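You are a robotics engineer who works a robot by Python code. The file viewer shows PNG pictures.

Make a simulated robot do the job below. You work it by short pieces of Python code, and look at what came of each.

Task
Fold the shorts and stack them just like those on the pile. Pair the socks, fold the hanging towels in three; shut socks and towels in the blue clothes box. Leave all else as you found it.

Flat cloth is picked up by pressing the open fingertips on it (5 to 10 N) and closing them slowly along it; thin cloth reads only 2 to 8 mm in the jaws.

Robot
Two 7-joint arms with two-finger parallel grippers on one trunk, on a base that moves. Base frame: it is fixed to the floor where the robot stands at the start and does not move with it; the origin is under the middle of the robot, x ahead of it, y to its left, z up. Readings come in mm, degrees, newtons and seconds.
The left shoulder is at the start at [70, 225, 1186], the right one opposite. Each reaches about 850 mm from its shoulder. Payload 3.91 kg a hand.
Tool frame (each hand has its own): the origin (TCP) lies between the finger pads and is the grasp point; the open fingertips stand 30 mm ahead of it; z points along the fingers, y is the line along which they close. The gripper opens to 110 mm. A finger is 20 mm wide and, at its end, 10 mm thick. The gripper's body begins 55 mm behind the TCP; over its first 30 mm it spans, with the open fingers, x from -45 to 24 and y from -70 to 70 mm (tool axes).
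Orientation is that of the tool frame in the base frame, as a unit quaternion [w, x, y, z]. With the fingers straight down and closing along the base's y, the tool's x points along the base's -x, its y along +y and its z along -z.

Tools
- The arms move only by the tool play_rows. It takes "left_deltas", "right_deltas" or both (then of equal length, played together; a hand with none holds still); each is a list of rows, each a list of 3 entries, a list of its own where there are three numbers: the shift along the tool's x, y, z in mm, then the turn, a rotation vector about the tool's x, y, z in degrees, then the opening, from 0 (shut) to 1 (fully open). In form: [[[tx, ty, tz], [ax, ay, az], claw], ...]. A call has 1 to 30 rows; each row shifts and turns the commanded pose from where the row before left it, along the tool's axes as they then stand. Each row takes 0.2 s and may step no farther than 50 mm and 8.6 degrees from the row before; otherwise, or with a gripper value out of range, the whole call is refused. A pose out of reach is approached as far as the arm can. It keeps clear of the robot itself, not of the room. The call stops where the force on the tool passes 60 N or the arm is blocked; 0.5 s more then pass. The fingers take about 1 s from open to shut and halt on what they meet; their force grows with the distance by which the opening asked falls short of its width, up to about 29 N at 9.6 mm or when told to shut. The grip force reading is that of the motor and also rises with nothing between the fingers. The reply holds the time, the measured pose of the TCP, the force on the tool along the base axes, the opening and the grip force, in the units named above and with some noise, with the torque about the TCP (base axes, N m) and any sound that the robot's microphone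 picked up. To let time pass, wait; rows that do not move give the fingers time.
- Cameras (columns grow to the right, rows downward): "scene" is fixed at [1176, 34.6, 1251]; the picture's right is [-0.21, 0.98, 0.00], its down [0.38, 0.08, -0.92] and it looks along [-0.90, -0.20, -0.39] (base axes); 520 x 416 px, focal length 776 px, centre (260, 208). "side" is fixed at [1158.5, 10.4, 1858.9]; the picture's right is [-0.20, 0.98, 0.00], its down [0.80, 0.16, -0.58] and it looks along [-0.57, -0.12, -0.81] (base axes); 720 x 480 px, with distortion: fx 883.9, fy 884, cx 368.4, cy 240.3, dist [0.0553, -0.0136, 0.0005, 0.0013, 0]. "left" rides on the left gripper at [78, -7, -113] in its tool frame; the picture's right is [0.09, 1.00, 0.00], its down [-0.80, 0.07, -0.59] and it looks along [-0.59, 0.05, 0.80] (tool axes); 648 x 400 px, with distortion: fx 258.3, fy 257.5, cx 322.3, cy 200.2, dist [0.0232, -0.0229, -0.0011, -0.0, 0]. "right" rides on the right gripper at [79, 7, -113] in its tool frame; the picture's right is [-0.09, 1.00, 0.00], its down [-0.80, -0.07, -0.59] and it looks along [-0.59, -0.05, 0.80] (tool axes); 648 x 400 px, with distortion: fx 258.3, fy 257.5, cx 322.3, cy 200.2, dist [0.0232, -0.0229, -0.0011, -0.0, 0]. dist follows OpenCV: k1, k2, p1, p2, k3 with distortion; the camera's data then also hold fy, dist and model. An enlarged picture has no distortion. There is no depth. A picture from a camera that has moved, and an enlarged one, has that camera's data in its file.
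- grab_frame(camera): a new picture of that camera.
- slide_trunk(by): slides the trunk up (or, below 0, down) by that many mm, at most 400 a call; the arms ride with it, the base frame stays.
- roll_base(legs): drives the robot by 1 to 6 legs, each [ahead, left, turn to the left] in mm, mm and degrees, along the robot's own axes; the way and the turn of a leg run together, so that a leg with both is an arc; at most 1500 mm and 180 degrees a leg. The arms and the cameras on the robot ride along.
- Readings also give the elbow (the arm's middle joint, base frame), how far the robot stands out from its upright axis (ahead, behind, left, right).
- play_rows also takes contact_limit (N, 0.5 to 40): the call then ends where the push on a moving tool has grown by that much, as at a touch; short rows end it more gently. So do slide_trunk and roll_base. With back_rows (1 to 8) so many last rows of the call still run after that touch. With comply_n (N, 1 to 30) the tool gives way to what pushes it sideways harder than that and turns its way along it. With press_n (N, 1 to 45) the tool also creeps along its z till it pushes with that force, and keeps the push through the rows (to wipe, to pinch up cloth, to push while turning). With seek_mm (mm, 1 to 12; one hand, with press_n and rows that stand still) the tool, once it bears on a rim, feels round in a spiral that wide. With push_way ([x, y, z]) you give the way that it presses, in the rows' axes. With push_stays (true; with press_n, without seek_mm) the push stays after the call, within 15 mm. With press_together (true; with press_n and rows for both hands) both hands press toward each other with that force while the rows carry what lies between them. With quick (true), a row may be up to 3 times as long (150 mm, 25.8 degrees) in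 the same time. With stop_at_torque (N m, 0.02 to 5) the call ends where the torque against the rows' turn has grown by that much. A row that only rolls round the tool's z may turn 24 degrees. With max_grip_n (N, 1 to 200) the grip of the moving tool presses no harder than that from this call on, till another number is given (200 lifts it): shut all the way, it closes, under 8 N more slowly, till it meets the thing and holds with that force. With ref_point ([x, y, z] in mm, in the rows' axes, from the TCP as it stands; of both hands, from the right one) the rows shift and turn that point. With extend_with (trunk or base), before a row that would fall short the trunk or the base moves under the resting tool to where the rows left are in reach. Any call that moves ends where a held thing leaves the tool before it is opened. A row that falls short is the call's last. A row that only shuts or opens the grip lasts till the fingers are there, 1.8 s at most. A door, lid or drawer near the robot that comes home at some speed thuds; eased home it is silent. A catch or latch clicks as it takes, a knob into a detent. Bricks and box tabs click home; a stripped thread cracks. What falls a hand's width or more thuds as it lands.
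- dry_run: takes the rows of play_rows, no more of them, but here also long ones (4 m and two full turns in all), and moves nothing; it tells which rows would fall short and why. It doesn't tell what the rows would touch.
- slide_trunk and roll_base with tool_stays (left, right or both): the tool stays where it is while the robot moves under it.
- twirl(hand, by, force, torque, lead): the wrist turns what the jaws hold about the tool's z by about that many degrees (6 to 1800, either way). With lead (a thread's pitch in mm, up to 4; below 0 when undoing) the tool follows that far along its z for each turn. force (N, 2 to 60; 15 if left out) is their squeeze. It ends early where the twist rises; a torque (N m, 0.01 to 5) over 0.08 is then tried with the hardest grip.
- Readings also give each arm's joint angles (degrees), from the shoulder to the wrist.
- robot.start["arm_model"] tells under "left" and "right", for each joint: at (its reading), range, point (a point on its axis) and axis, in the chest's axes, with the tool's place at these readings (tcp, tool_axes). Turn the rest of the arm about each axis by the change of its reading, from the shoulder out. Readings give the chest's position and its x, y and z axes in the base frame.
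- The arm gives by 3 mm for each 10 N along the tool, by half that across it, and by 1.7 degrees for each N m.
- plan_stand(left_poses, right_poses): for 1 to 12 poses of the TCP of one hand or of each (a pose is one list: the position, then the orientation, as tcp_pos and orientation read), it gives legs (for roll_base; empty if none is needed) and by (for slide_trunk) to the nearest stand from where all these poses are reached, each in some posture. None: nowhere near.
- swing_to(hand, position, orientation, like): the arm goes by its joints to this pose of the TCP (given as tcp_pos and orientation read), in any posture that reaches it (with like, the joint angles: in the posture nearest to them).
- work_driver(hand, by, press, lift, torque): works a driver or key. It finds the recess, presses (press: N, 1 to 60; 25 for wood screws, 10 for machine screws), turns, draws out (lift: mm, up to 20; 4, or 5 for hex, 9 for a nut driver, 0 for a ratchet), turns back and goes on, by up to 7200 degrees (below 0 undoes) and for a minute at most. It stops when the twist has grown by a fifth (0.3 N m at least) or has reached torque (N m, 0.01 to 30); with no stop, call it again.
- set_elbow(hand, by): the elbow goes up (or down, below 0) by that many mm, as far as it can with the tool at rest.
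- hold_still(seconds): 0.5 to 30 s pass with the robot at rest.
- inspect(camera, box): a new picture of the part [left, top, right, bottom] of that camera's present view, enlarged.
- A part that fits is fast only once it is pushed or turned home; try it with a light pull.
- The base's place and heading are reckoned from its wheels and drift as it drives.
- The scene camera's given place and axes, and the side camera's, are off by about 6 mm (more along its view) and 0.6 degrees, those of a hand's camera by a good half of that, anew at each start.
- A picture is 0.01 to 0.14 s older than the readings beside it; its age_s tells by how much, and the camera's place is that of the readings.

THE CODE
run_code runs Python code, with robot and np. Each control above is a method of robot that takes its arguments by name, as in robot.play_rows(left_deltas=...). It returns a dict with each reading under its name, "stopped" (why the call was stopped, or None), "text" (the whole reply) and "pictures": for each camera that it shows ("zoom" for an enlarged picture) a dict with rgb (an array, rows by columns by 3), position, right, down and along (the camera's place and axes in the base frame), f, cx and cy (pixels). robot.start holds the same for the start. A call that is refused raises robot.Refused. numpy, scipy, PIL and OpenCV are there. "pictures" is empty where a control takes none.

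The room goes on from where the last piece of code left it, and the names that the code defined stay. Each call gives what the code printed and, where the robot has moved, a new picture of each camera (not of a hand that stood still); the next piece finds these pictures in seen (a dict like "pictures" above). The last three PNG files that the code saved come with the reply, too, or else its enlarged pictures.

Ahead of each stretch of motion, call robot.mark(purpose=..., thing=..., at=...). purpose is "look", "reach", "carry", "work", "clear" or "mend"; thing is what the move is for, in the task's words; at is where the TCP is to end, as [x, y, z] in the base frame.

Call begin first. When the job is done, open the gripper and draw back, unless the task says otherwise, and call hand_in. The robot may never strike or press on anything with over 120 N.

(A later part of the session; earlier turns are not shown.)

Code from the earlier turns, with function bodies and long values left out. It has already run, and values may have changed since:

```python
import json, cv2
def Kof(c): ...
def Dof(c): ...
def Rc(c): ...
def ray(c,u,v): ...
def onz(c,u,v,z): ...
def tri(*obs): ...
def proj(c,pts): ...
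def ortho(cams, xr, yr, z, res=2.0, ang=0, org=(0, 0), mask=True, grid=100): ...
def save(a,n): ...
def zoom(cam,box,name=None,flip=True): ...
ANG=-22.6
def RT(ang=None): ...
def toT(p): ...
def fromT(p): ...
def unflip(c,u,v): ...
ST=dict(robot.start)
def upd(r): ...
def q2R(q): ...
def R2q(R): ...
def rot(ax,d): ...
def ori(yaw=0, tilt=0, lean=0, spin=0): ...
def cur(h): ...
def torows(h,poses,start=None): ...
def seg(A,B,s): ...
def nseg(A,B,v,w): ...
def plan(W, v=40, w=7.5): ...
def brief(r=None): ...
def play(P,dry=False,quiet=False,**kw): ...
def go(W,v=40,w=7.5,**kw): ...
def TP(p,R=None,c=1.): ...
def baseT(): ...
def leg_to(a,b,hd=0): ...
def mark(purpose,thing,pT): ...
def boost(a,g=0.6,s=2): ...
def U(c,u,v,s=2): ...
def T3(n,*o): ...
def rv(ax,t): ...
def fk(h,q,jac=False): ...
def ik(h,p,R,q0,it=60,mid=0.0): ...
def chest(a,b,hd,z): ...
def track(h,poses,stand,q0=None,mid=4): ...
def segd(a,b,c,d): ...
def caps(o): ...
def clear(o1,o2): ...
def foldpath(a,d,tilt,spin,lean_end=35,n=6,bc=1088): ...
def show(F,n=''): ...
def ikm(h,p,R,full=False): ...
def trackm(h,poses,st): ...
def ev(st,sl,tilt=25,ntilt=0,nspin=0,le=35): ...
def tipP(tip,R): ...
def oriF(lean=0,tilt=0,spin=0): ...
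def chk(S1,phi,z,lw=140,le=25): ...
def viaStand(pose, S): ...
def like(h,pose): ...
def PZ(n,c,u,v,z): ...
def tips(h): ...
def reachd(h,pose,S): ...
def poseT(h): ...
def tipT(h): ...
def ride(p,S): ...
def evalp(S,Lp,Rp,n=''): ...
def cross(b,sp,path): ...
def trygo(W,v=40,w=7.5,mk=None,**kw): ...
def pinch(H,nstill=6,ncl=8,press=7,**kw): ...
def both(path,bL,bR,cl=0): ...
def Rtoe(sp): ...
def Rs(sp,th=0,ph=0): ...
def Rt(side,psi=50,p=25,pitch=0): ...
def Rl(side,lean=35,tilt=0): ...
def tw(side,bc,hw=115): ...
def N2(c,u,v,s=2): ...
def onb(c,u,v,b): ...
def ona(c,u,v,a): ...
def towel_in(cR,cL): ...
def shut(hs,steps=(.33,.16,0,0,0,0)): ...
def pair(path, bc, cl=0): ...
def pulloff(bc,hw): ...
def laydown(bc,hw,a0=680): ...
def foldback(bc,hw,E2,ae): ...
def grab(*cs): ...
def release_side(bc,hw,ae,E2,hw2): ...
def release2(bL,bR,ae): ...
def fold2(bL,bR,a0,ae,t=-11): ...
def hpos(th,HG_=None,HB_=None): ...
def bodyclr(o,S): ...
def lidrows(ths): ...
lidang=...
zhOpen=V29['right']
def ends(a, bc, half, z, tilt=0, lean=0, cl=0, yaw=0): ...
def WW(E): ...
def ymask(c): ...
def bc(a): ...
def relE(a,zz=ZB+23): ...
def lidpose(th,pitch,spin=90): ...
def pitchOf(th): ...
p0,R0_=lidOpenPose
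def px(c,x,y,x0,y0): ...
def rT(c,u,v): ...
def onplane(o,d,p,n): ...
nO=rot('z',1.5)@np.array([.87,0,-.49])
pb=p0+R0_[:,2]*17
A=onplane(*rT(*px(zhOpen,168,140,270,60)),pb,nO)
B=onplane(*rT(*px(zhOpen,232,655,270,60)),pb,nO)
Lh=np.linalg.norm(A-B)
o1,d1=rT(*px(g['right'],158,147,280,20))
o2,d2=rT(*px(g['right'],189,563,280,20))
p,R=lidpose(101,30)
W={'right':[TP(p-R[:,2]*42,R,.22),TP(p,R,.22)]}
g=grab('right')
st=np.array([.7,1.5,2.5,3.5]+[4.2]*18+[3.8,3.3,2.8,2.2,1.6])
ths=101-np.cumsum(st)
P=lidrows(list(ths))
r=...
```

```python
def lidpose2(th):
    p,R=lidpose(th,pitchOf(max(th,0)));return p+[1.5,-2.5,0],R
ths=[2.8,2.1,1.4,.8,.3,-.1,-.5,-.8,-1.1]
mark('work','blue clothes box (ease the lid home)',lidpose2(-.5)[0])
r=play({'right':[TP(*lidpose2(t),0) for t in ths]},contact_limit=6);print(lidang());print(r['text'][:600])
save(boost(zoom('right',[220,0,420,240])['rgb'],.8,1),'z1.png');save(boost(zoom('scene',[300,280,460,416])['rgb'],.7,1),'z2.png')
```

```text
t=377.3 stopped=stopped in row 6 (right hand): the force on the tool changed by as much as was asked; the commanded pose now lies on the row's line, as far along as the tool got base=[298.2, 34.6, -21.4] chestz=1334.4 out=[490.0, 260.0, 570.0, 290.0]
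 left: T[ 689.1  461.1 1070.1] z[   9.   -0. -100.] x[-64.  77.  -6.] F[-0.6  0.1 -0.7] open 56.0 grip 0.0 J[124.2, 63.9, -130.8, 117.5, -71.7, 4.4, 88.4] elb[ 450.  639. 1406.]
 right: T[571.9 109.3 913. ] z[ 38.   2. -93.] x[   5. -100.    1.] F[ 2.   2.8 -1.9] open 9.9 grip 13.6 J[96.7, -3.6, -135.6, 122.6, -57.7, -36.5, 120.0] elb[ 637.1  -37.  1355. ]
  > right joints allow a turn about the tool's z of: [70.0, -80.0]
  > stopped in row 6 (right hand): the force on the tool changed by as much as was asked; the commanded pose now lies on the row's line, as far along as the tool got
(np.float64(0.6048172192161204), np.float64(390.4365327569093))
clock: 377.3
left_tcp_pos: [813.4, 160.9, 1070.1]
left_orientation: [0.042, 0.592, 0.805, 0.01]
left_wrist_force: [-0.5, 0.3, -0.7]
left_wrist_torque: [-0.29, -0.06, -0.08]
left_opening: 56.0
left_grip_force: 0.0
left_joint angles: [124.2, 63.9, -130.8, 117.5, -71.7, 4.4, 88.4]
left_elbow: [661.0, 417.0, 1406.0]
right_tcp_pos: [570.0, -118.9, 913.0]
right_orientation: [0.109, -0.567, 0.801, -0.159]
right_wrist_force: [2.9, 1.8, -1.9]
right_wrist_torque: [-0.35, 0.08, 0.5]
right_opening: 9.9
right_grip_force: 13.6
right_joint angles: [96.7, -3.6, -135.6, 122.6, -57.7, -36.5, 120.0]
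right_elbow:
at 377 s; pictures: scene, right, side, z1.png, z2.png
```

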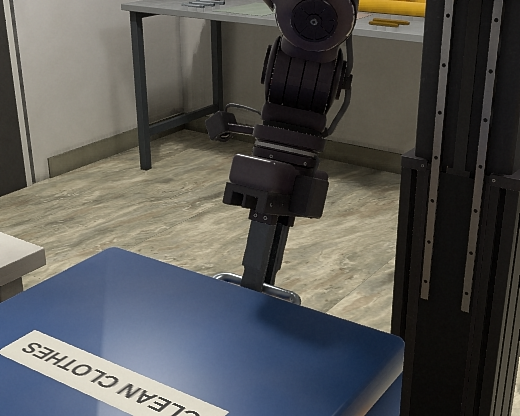

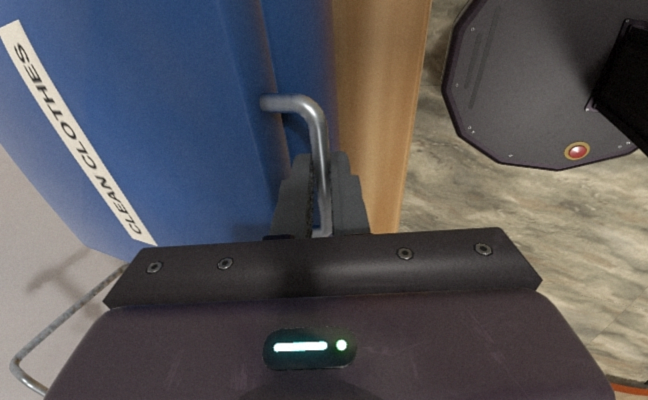

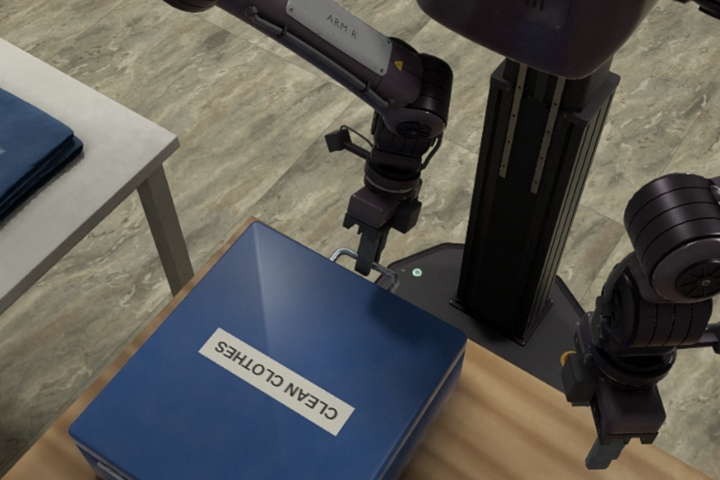

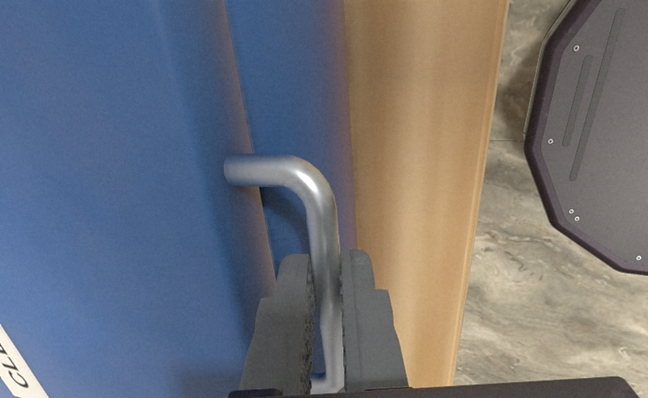

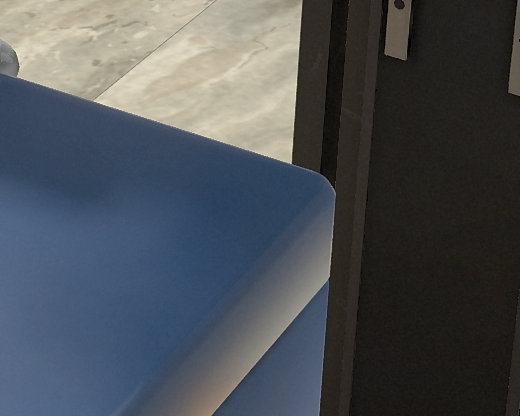

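```python
p,R=poseT('right');pL,RL=poseT('left')
W={'right':[TP(p,R,.15),TP(p,R,.21),TP(p,R,.22),TP(p-R[:,2]*6,R,.22),TP(p-R[:,2]*40,R,.22),TP(np.array([560,40,1010]),oriF(0,15,90),.6),TP(np.array([560,-90,1075]),oriF(0,8,85),1.)],
   'left':[TP(pL,RL,.5)]*5+[TP(pL+[-40,-10,3],RL,.75),TP(pL+[-110,-30,8],RL,1.)]}
r=trygo(W,v=[10,10,10,10,17,30,34],mk=('clear','blue clothes box','right'),max_grip_n=200)
save(np.hstack([boost(robot.start['pictures']['side']['rgb'],.8,1),boost(grab('side')['side']['rgb'],.8,1)]),'z1.png')
save(np.hstack([boost(robot.start['pictures']['scene']['rgb'],.8,1),boost(grab('scene')['scene']['rgb'],.8,1)]),'z2.png')
```

```text
15 rows: right hand would fall short: row 12, 13, 14, 15 (row 12: joint 4, 5 at its end (1 is at the shoulder); short by 29.0 mm and 2.0 degrees; the last pose is in reach with the trunk moved by 100.0 mm; with extend_with the robot looks for a place from which the rows are in reach)
NOT MOVED
at 377 s; pictures: scene, side, z1.png, z2.png
```

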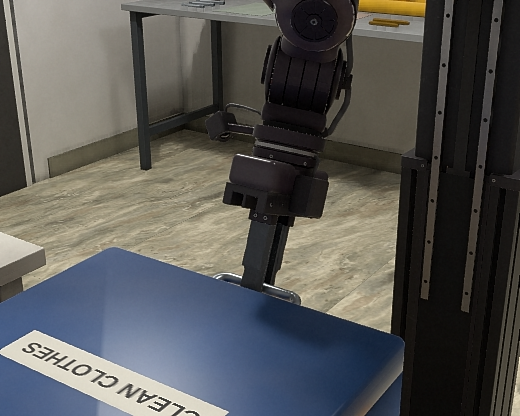

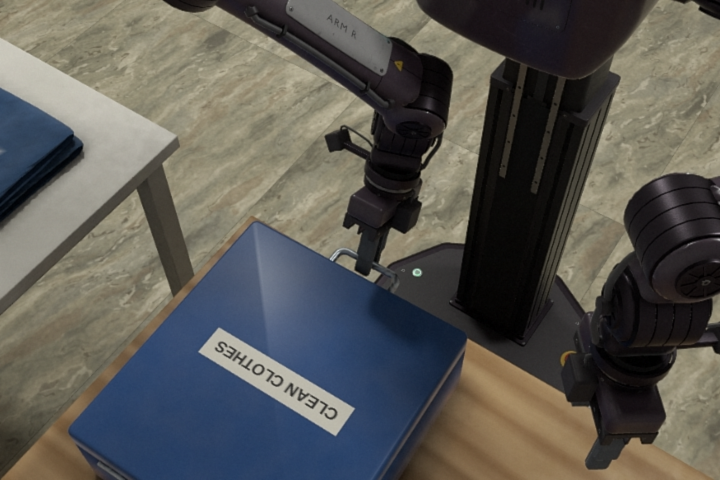

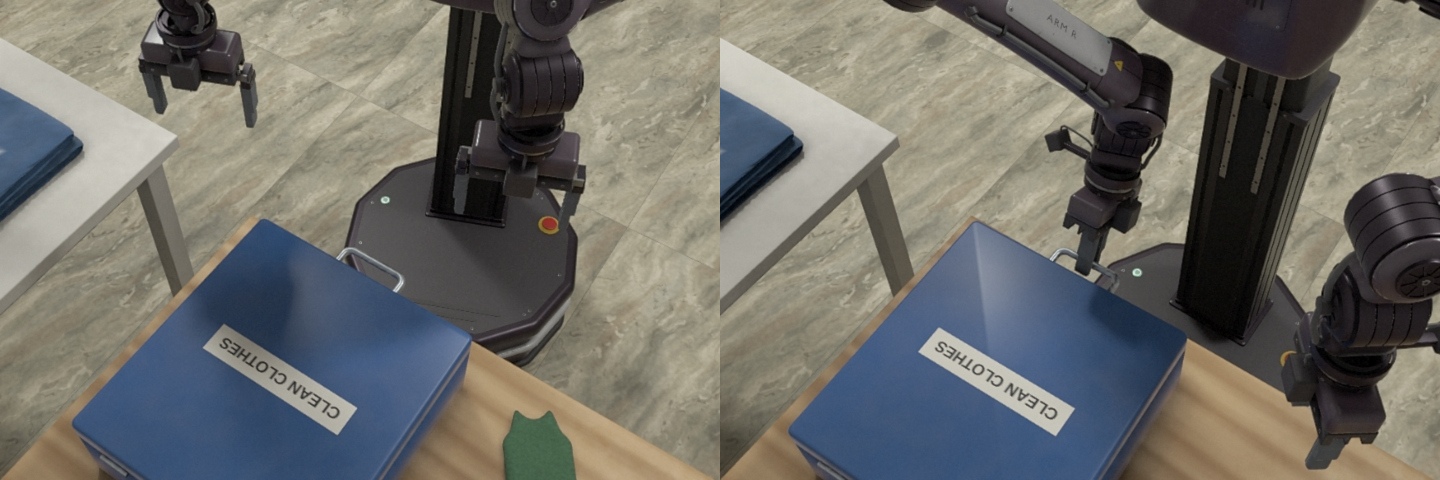

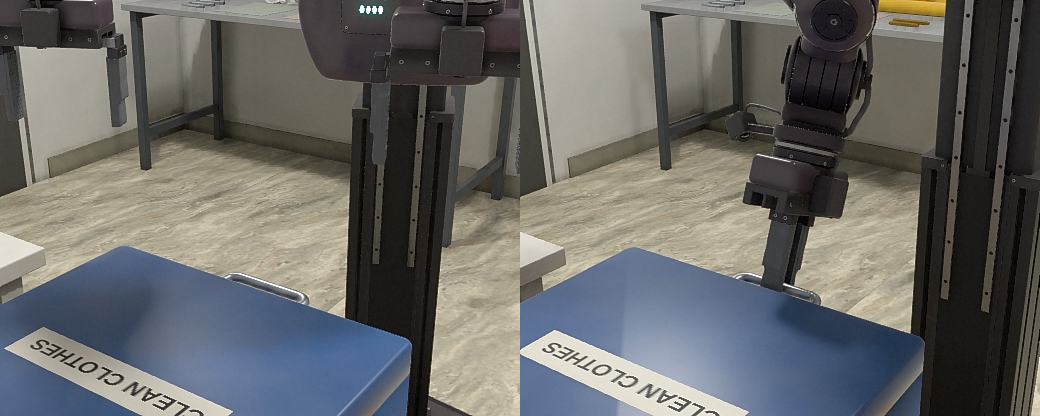

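```python
p,R=poseT('right');pL,RL=poseT('left')
W={'right':[TP(p,R,.15),TP(p,R,.21),TP(p,R,.22),TP(p-R[:,2]*6,R,.22),TP(p-R[:,2]*40,R,.22),TP(np.array([575,60,1010]),oriF(0,18,90),.6),TP(np.array([625,-70,1060]),oriF(0,14,85),1.)],
   'left':[TP(pL,RL,.5)]*5+[TP(pL,RL,.75),TP(pL,RL,1.)]}
r=trygo(W,v=[10,10,10,10,17,30,34],mk=('clear','blue clothes box','right'),max_grip_n=200)
save(boost(zoom('side',[40,190,500,480])['rgb'],.8,1),'z1.png')
```

```text
14 rows: every row is in reach
t=381.4 stopped=None base=[298.2, 34.7, -21.4] chestz=1335.0 out=[490.0, 260.0, 570.0, 560.0]
 left: T[ 688.9  459.8 1070.6] z[   9.   -0. -100.] x[-64.  77.  -6.] F[ 0.5 -0.2  0.1] open 109.9 grip 0.0 J[124.0, 64.1, -130.8, 117.2, -71.6, 4.6, 87.9] elb[ 449.6  639.9 1405. ]
 right: T[ 623.7  -71.1 1058.5] z[ 23.   0. -97.] x[  -9. -100.   -2.] F[-0.3  1.4 -1.5] open 109.6 grip 0.2 J[118.5, 64.0, -125.6, 140.6, -70.6, -12.6, 78.8] elb[ 478.8 -335.8 1395. ]
  > left joints allow a turn about the tool's z of: [260.0, -80.0]
  > right joints allow a turn about the tool's z of: [90.0, -250.0]
at 381 s; pictures: scene, right, left, side, z1.png
```

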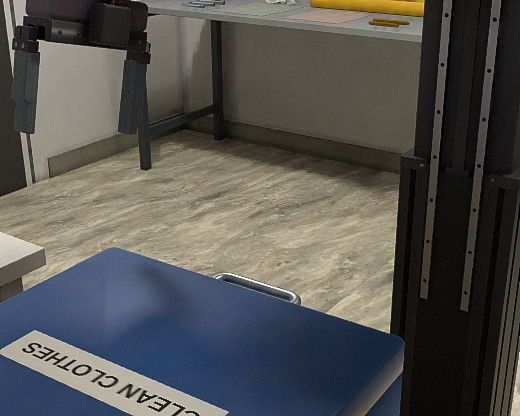

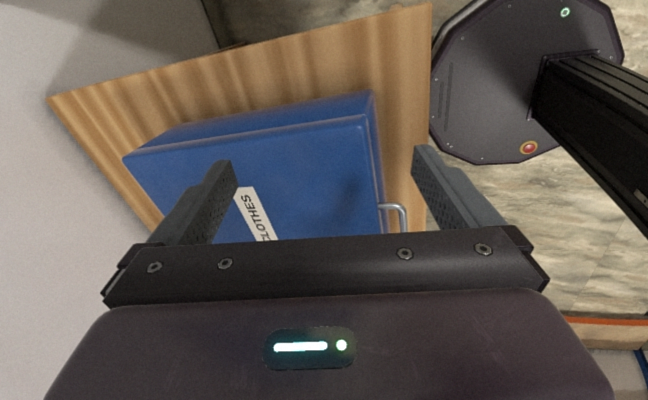

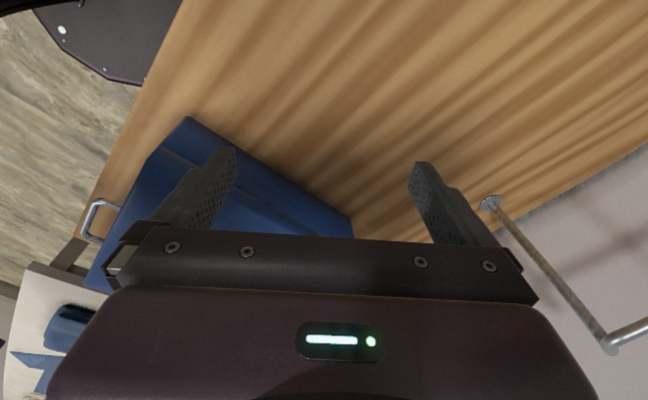

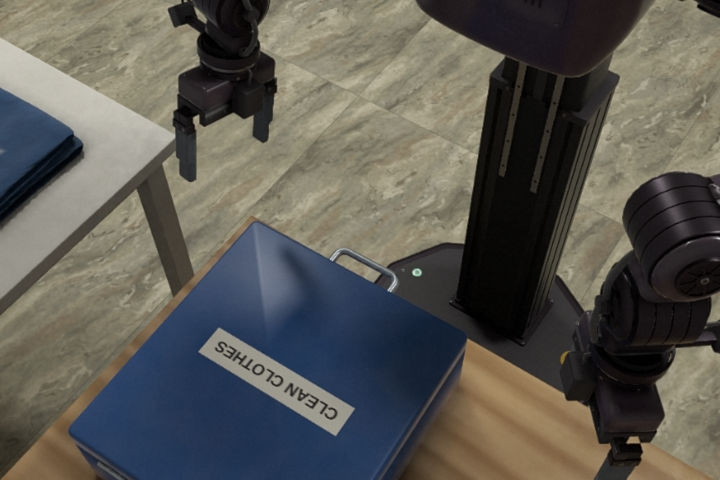

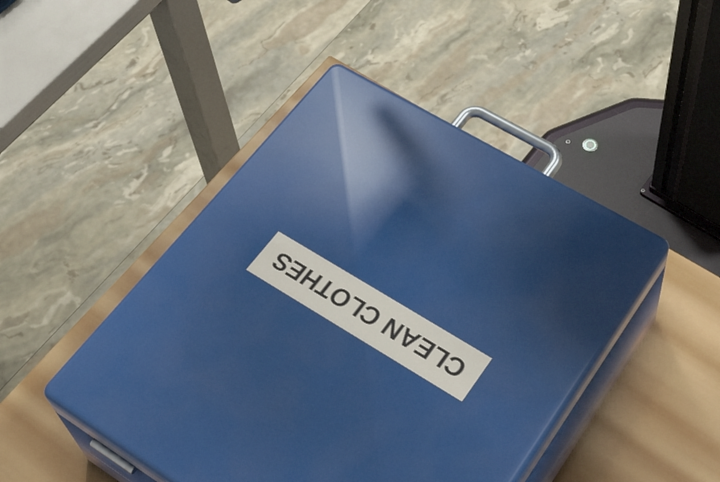

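```python
s0=robot.start['pictures']['side'];s1=grab('side')['side']
def lab(c):
    m=(c['rgb'].min(2)>135).astype(np.uint8);m[:300]=0;m[:,:180]=0;m[:,380:]=0
    m=cv2.morphologyEx(m,cv2.MORPH_CLOSE,np.ones((7,7),np.uint8))
    cs,_=cv2.findContours(m,cv2.RETR_EXTERNAL,cv2.CHAIN_APPROX_NONE);k=max(cs,key=cv2.contourArea)[:,0]
    P=np.array([toT(onz(c,u,v,908))[:2] for u,v in k],np.float32);return cv2.minAreaRect(P)
print(lab(s0),lab(s1))
save(np.hstack([boost(zoom('right',[110,70,400,240])['rgb'],.8,1),boost(zoom('left',[70,100,370,250])['rgb'],.7,1)]),'z1.png')
```

```text
((728.4490356445312, 137.3235626220703), (39.6409912109375, 115.19925689697266), 0.06242771074175835) ((733.4109497070312, 93.77246856689453), (39.355342864990234, 199.46241760253906), 1.599928855895996)
at 381 s; pictures: z1.png
```

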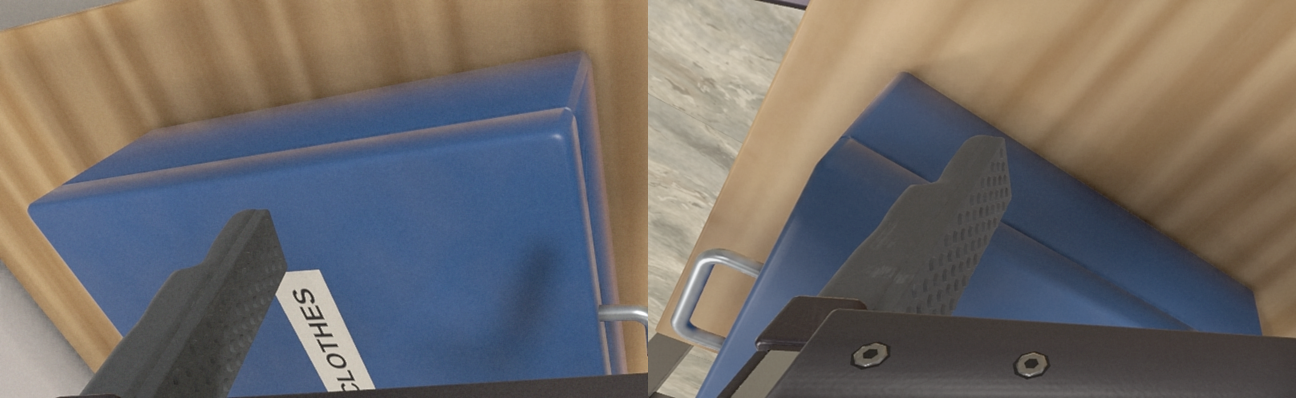

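Request:
hand_in()

```text
Handed in.
```

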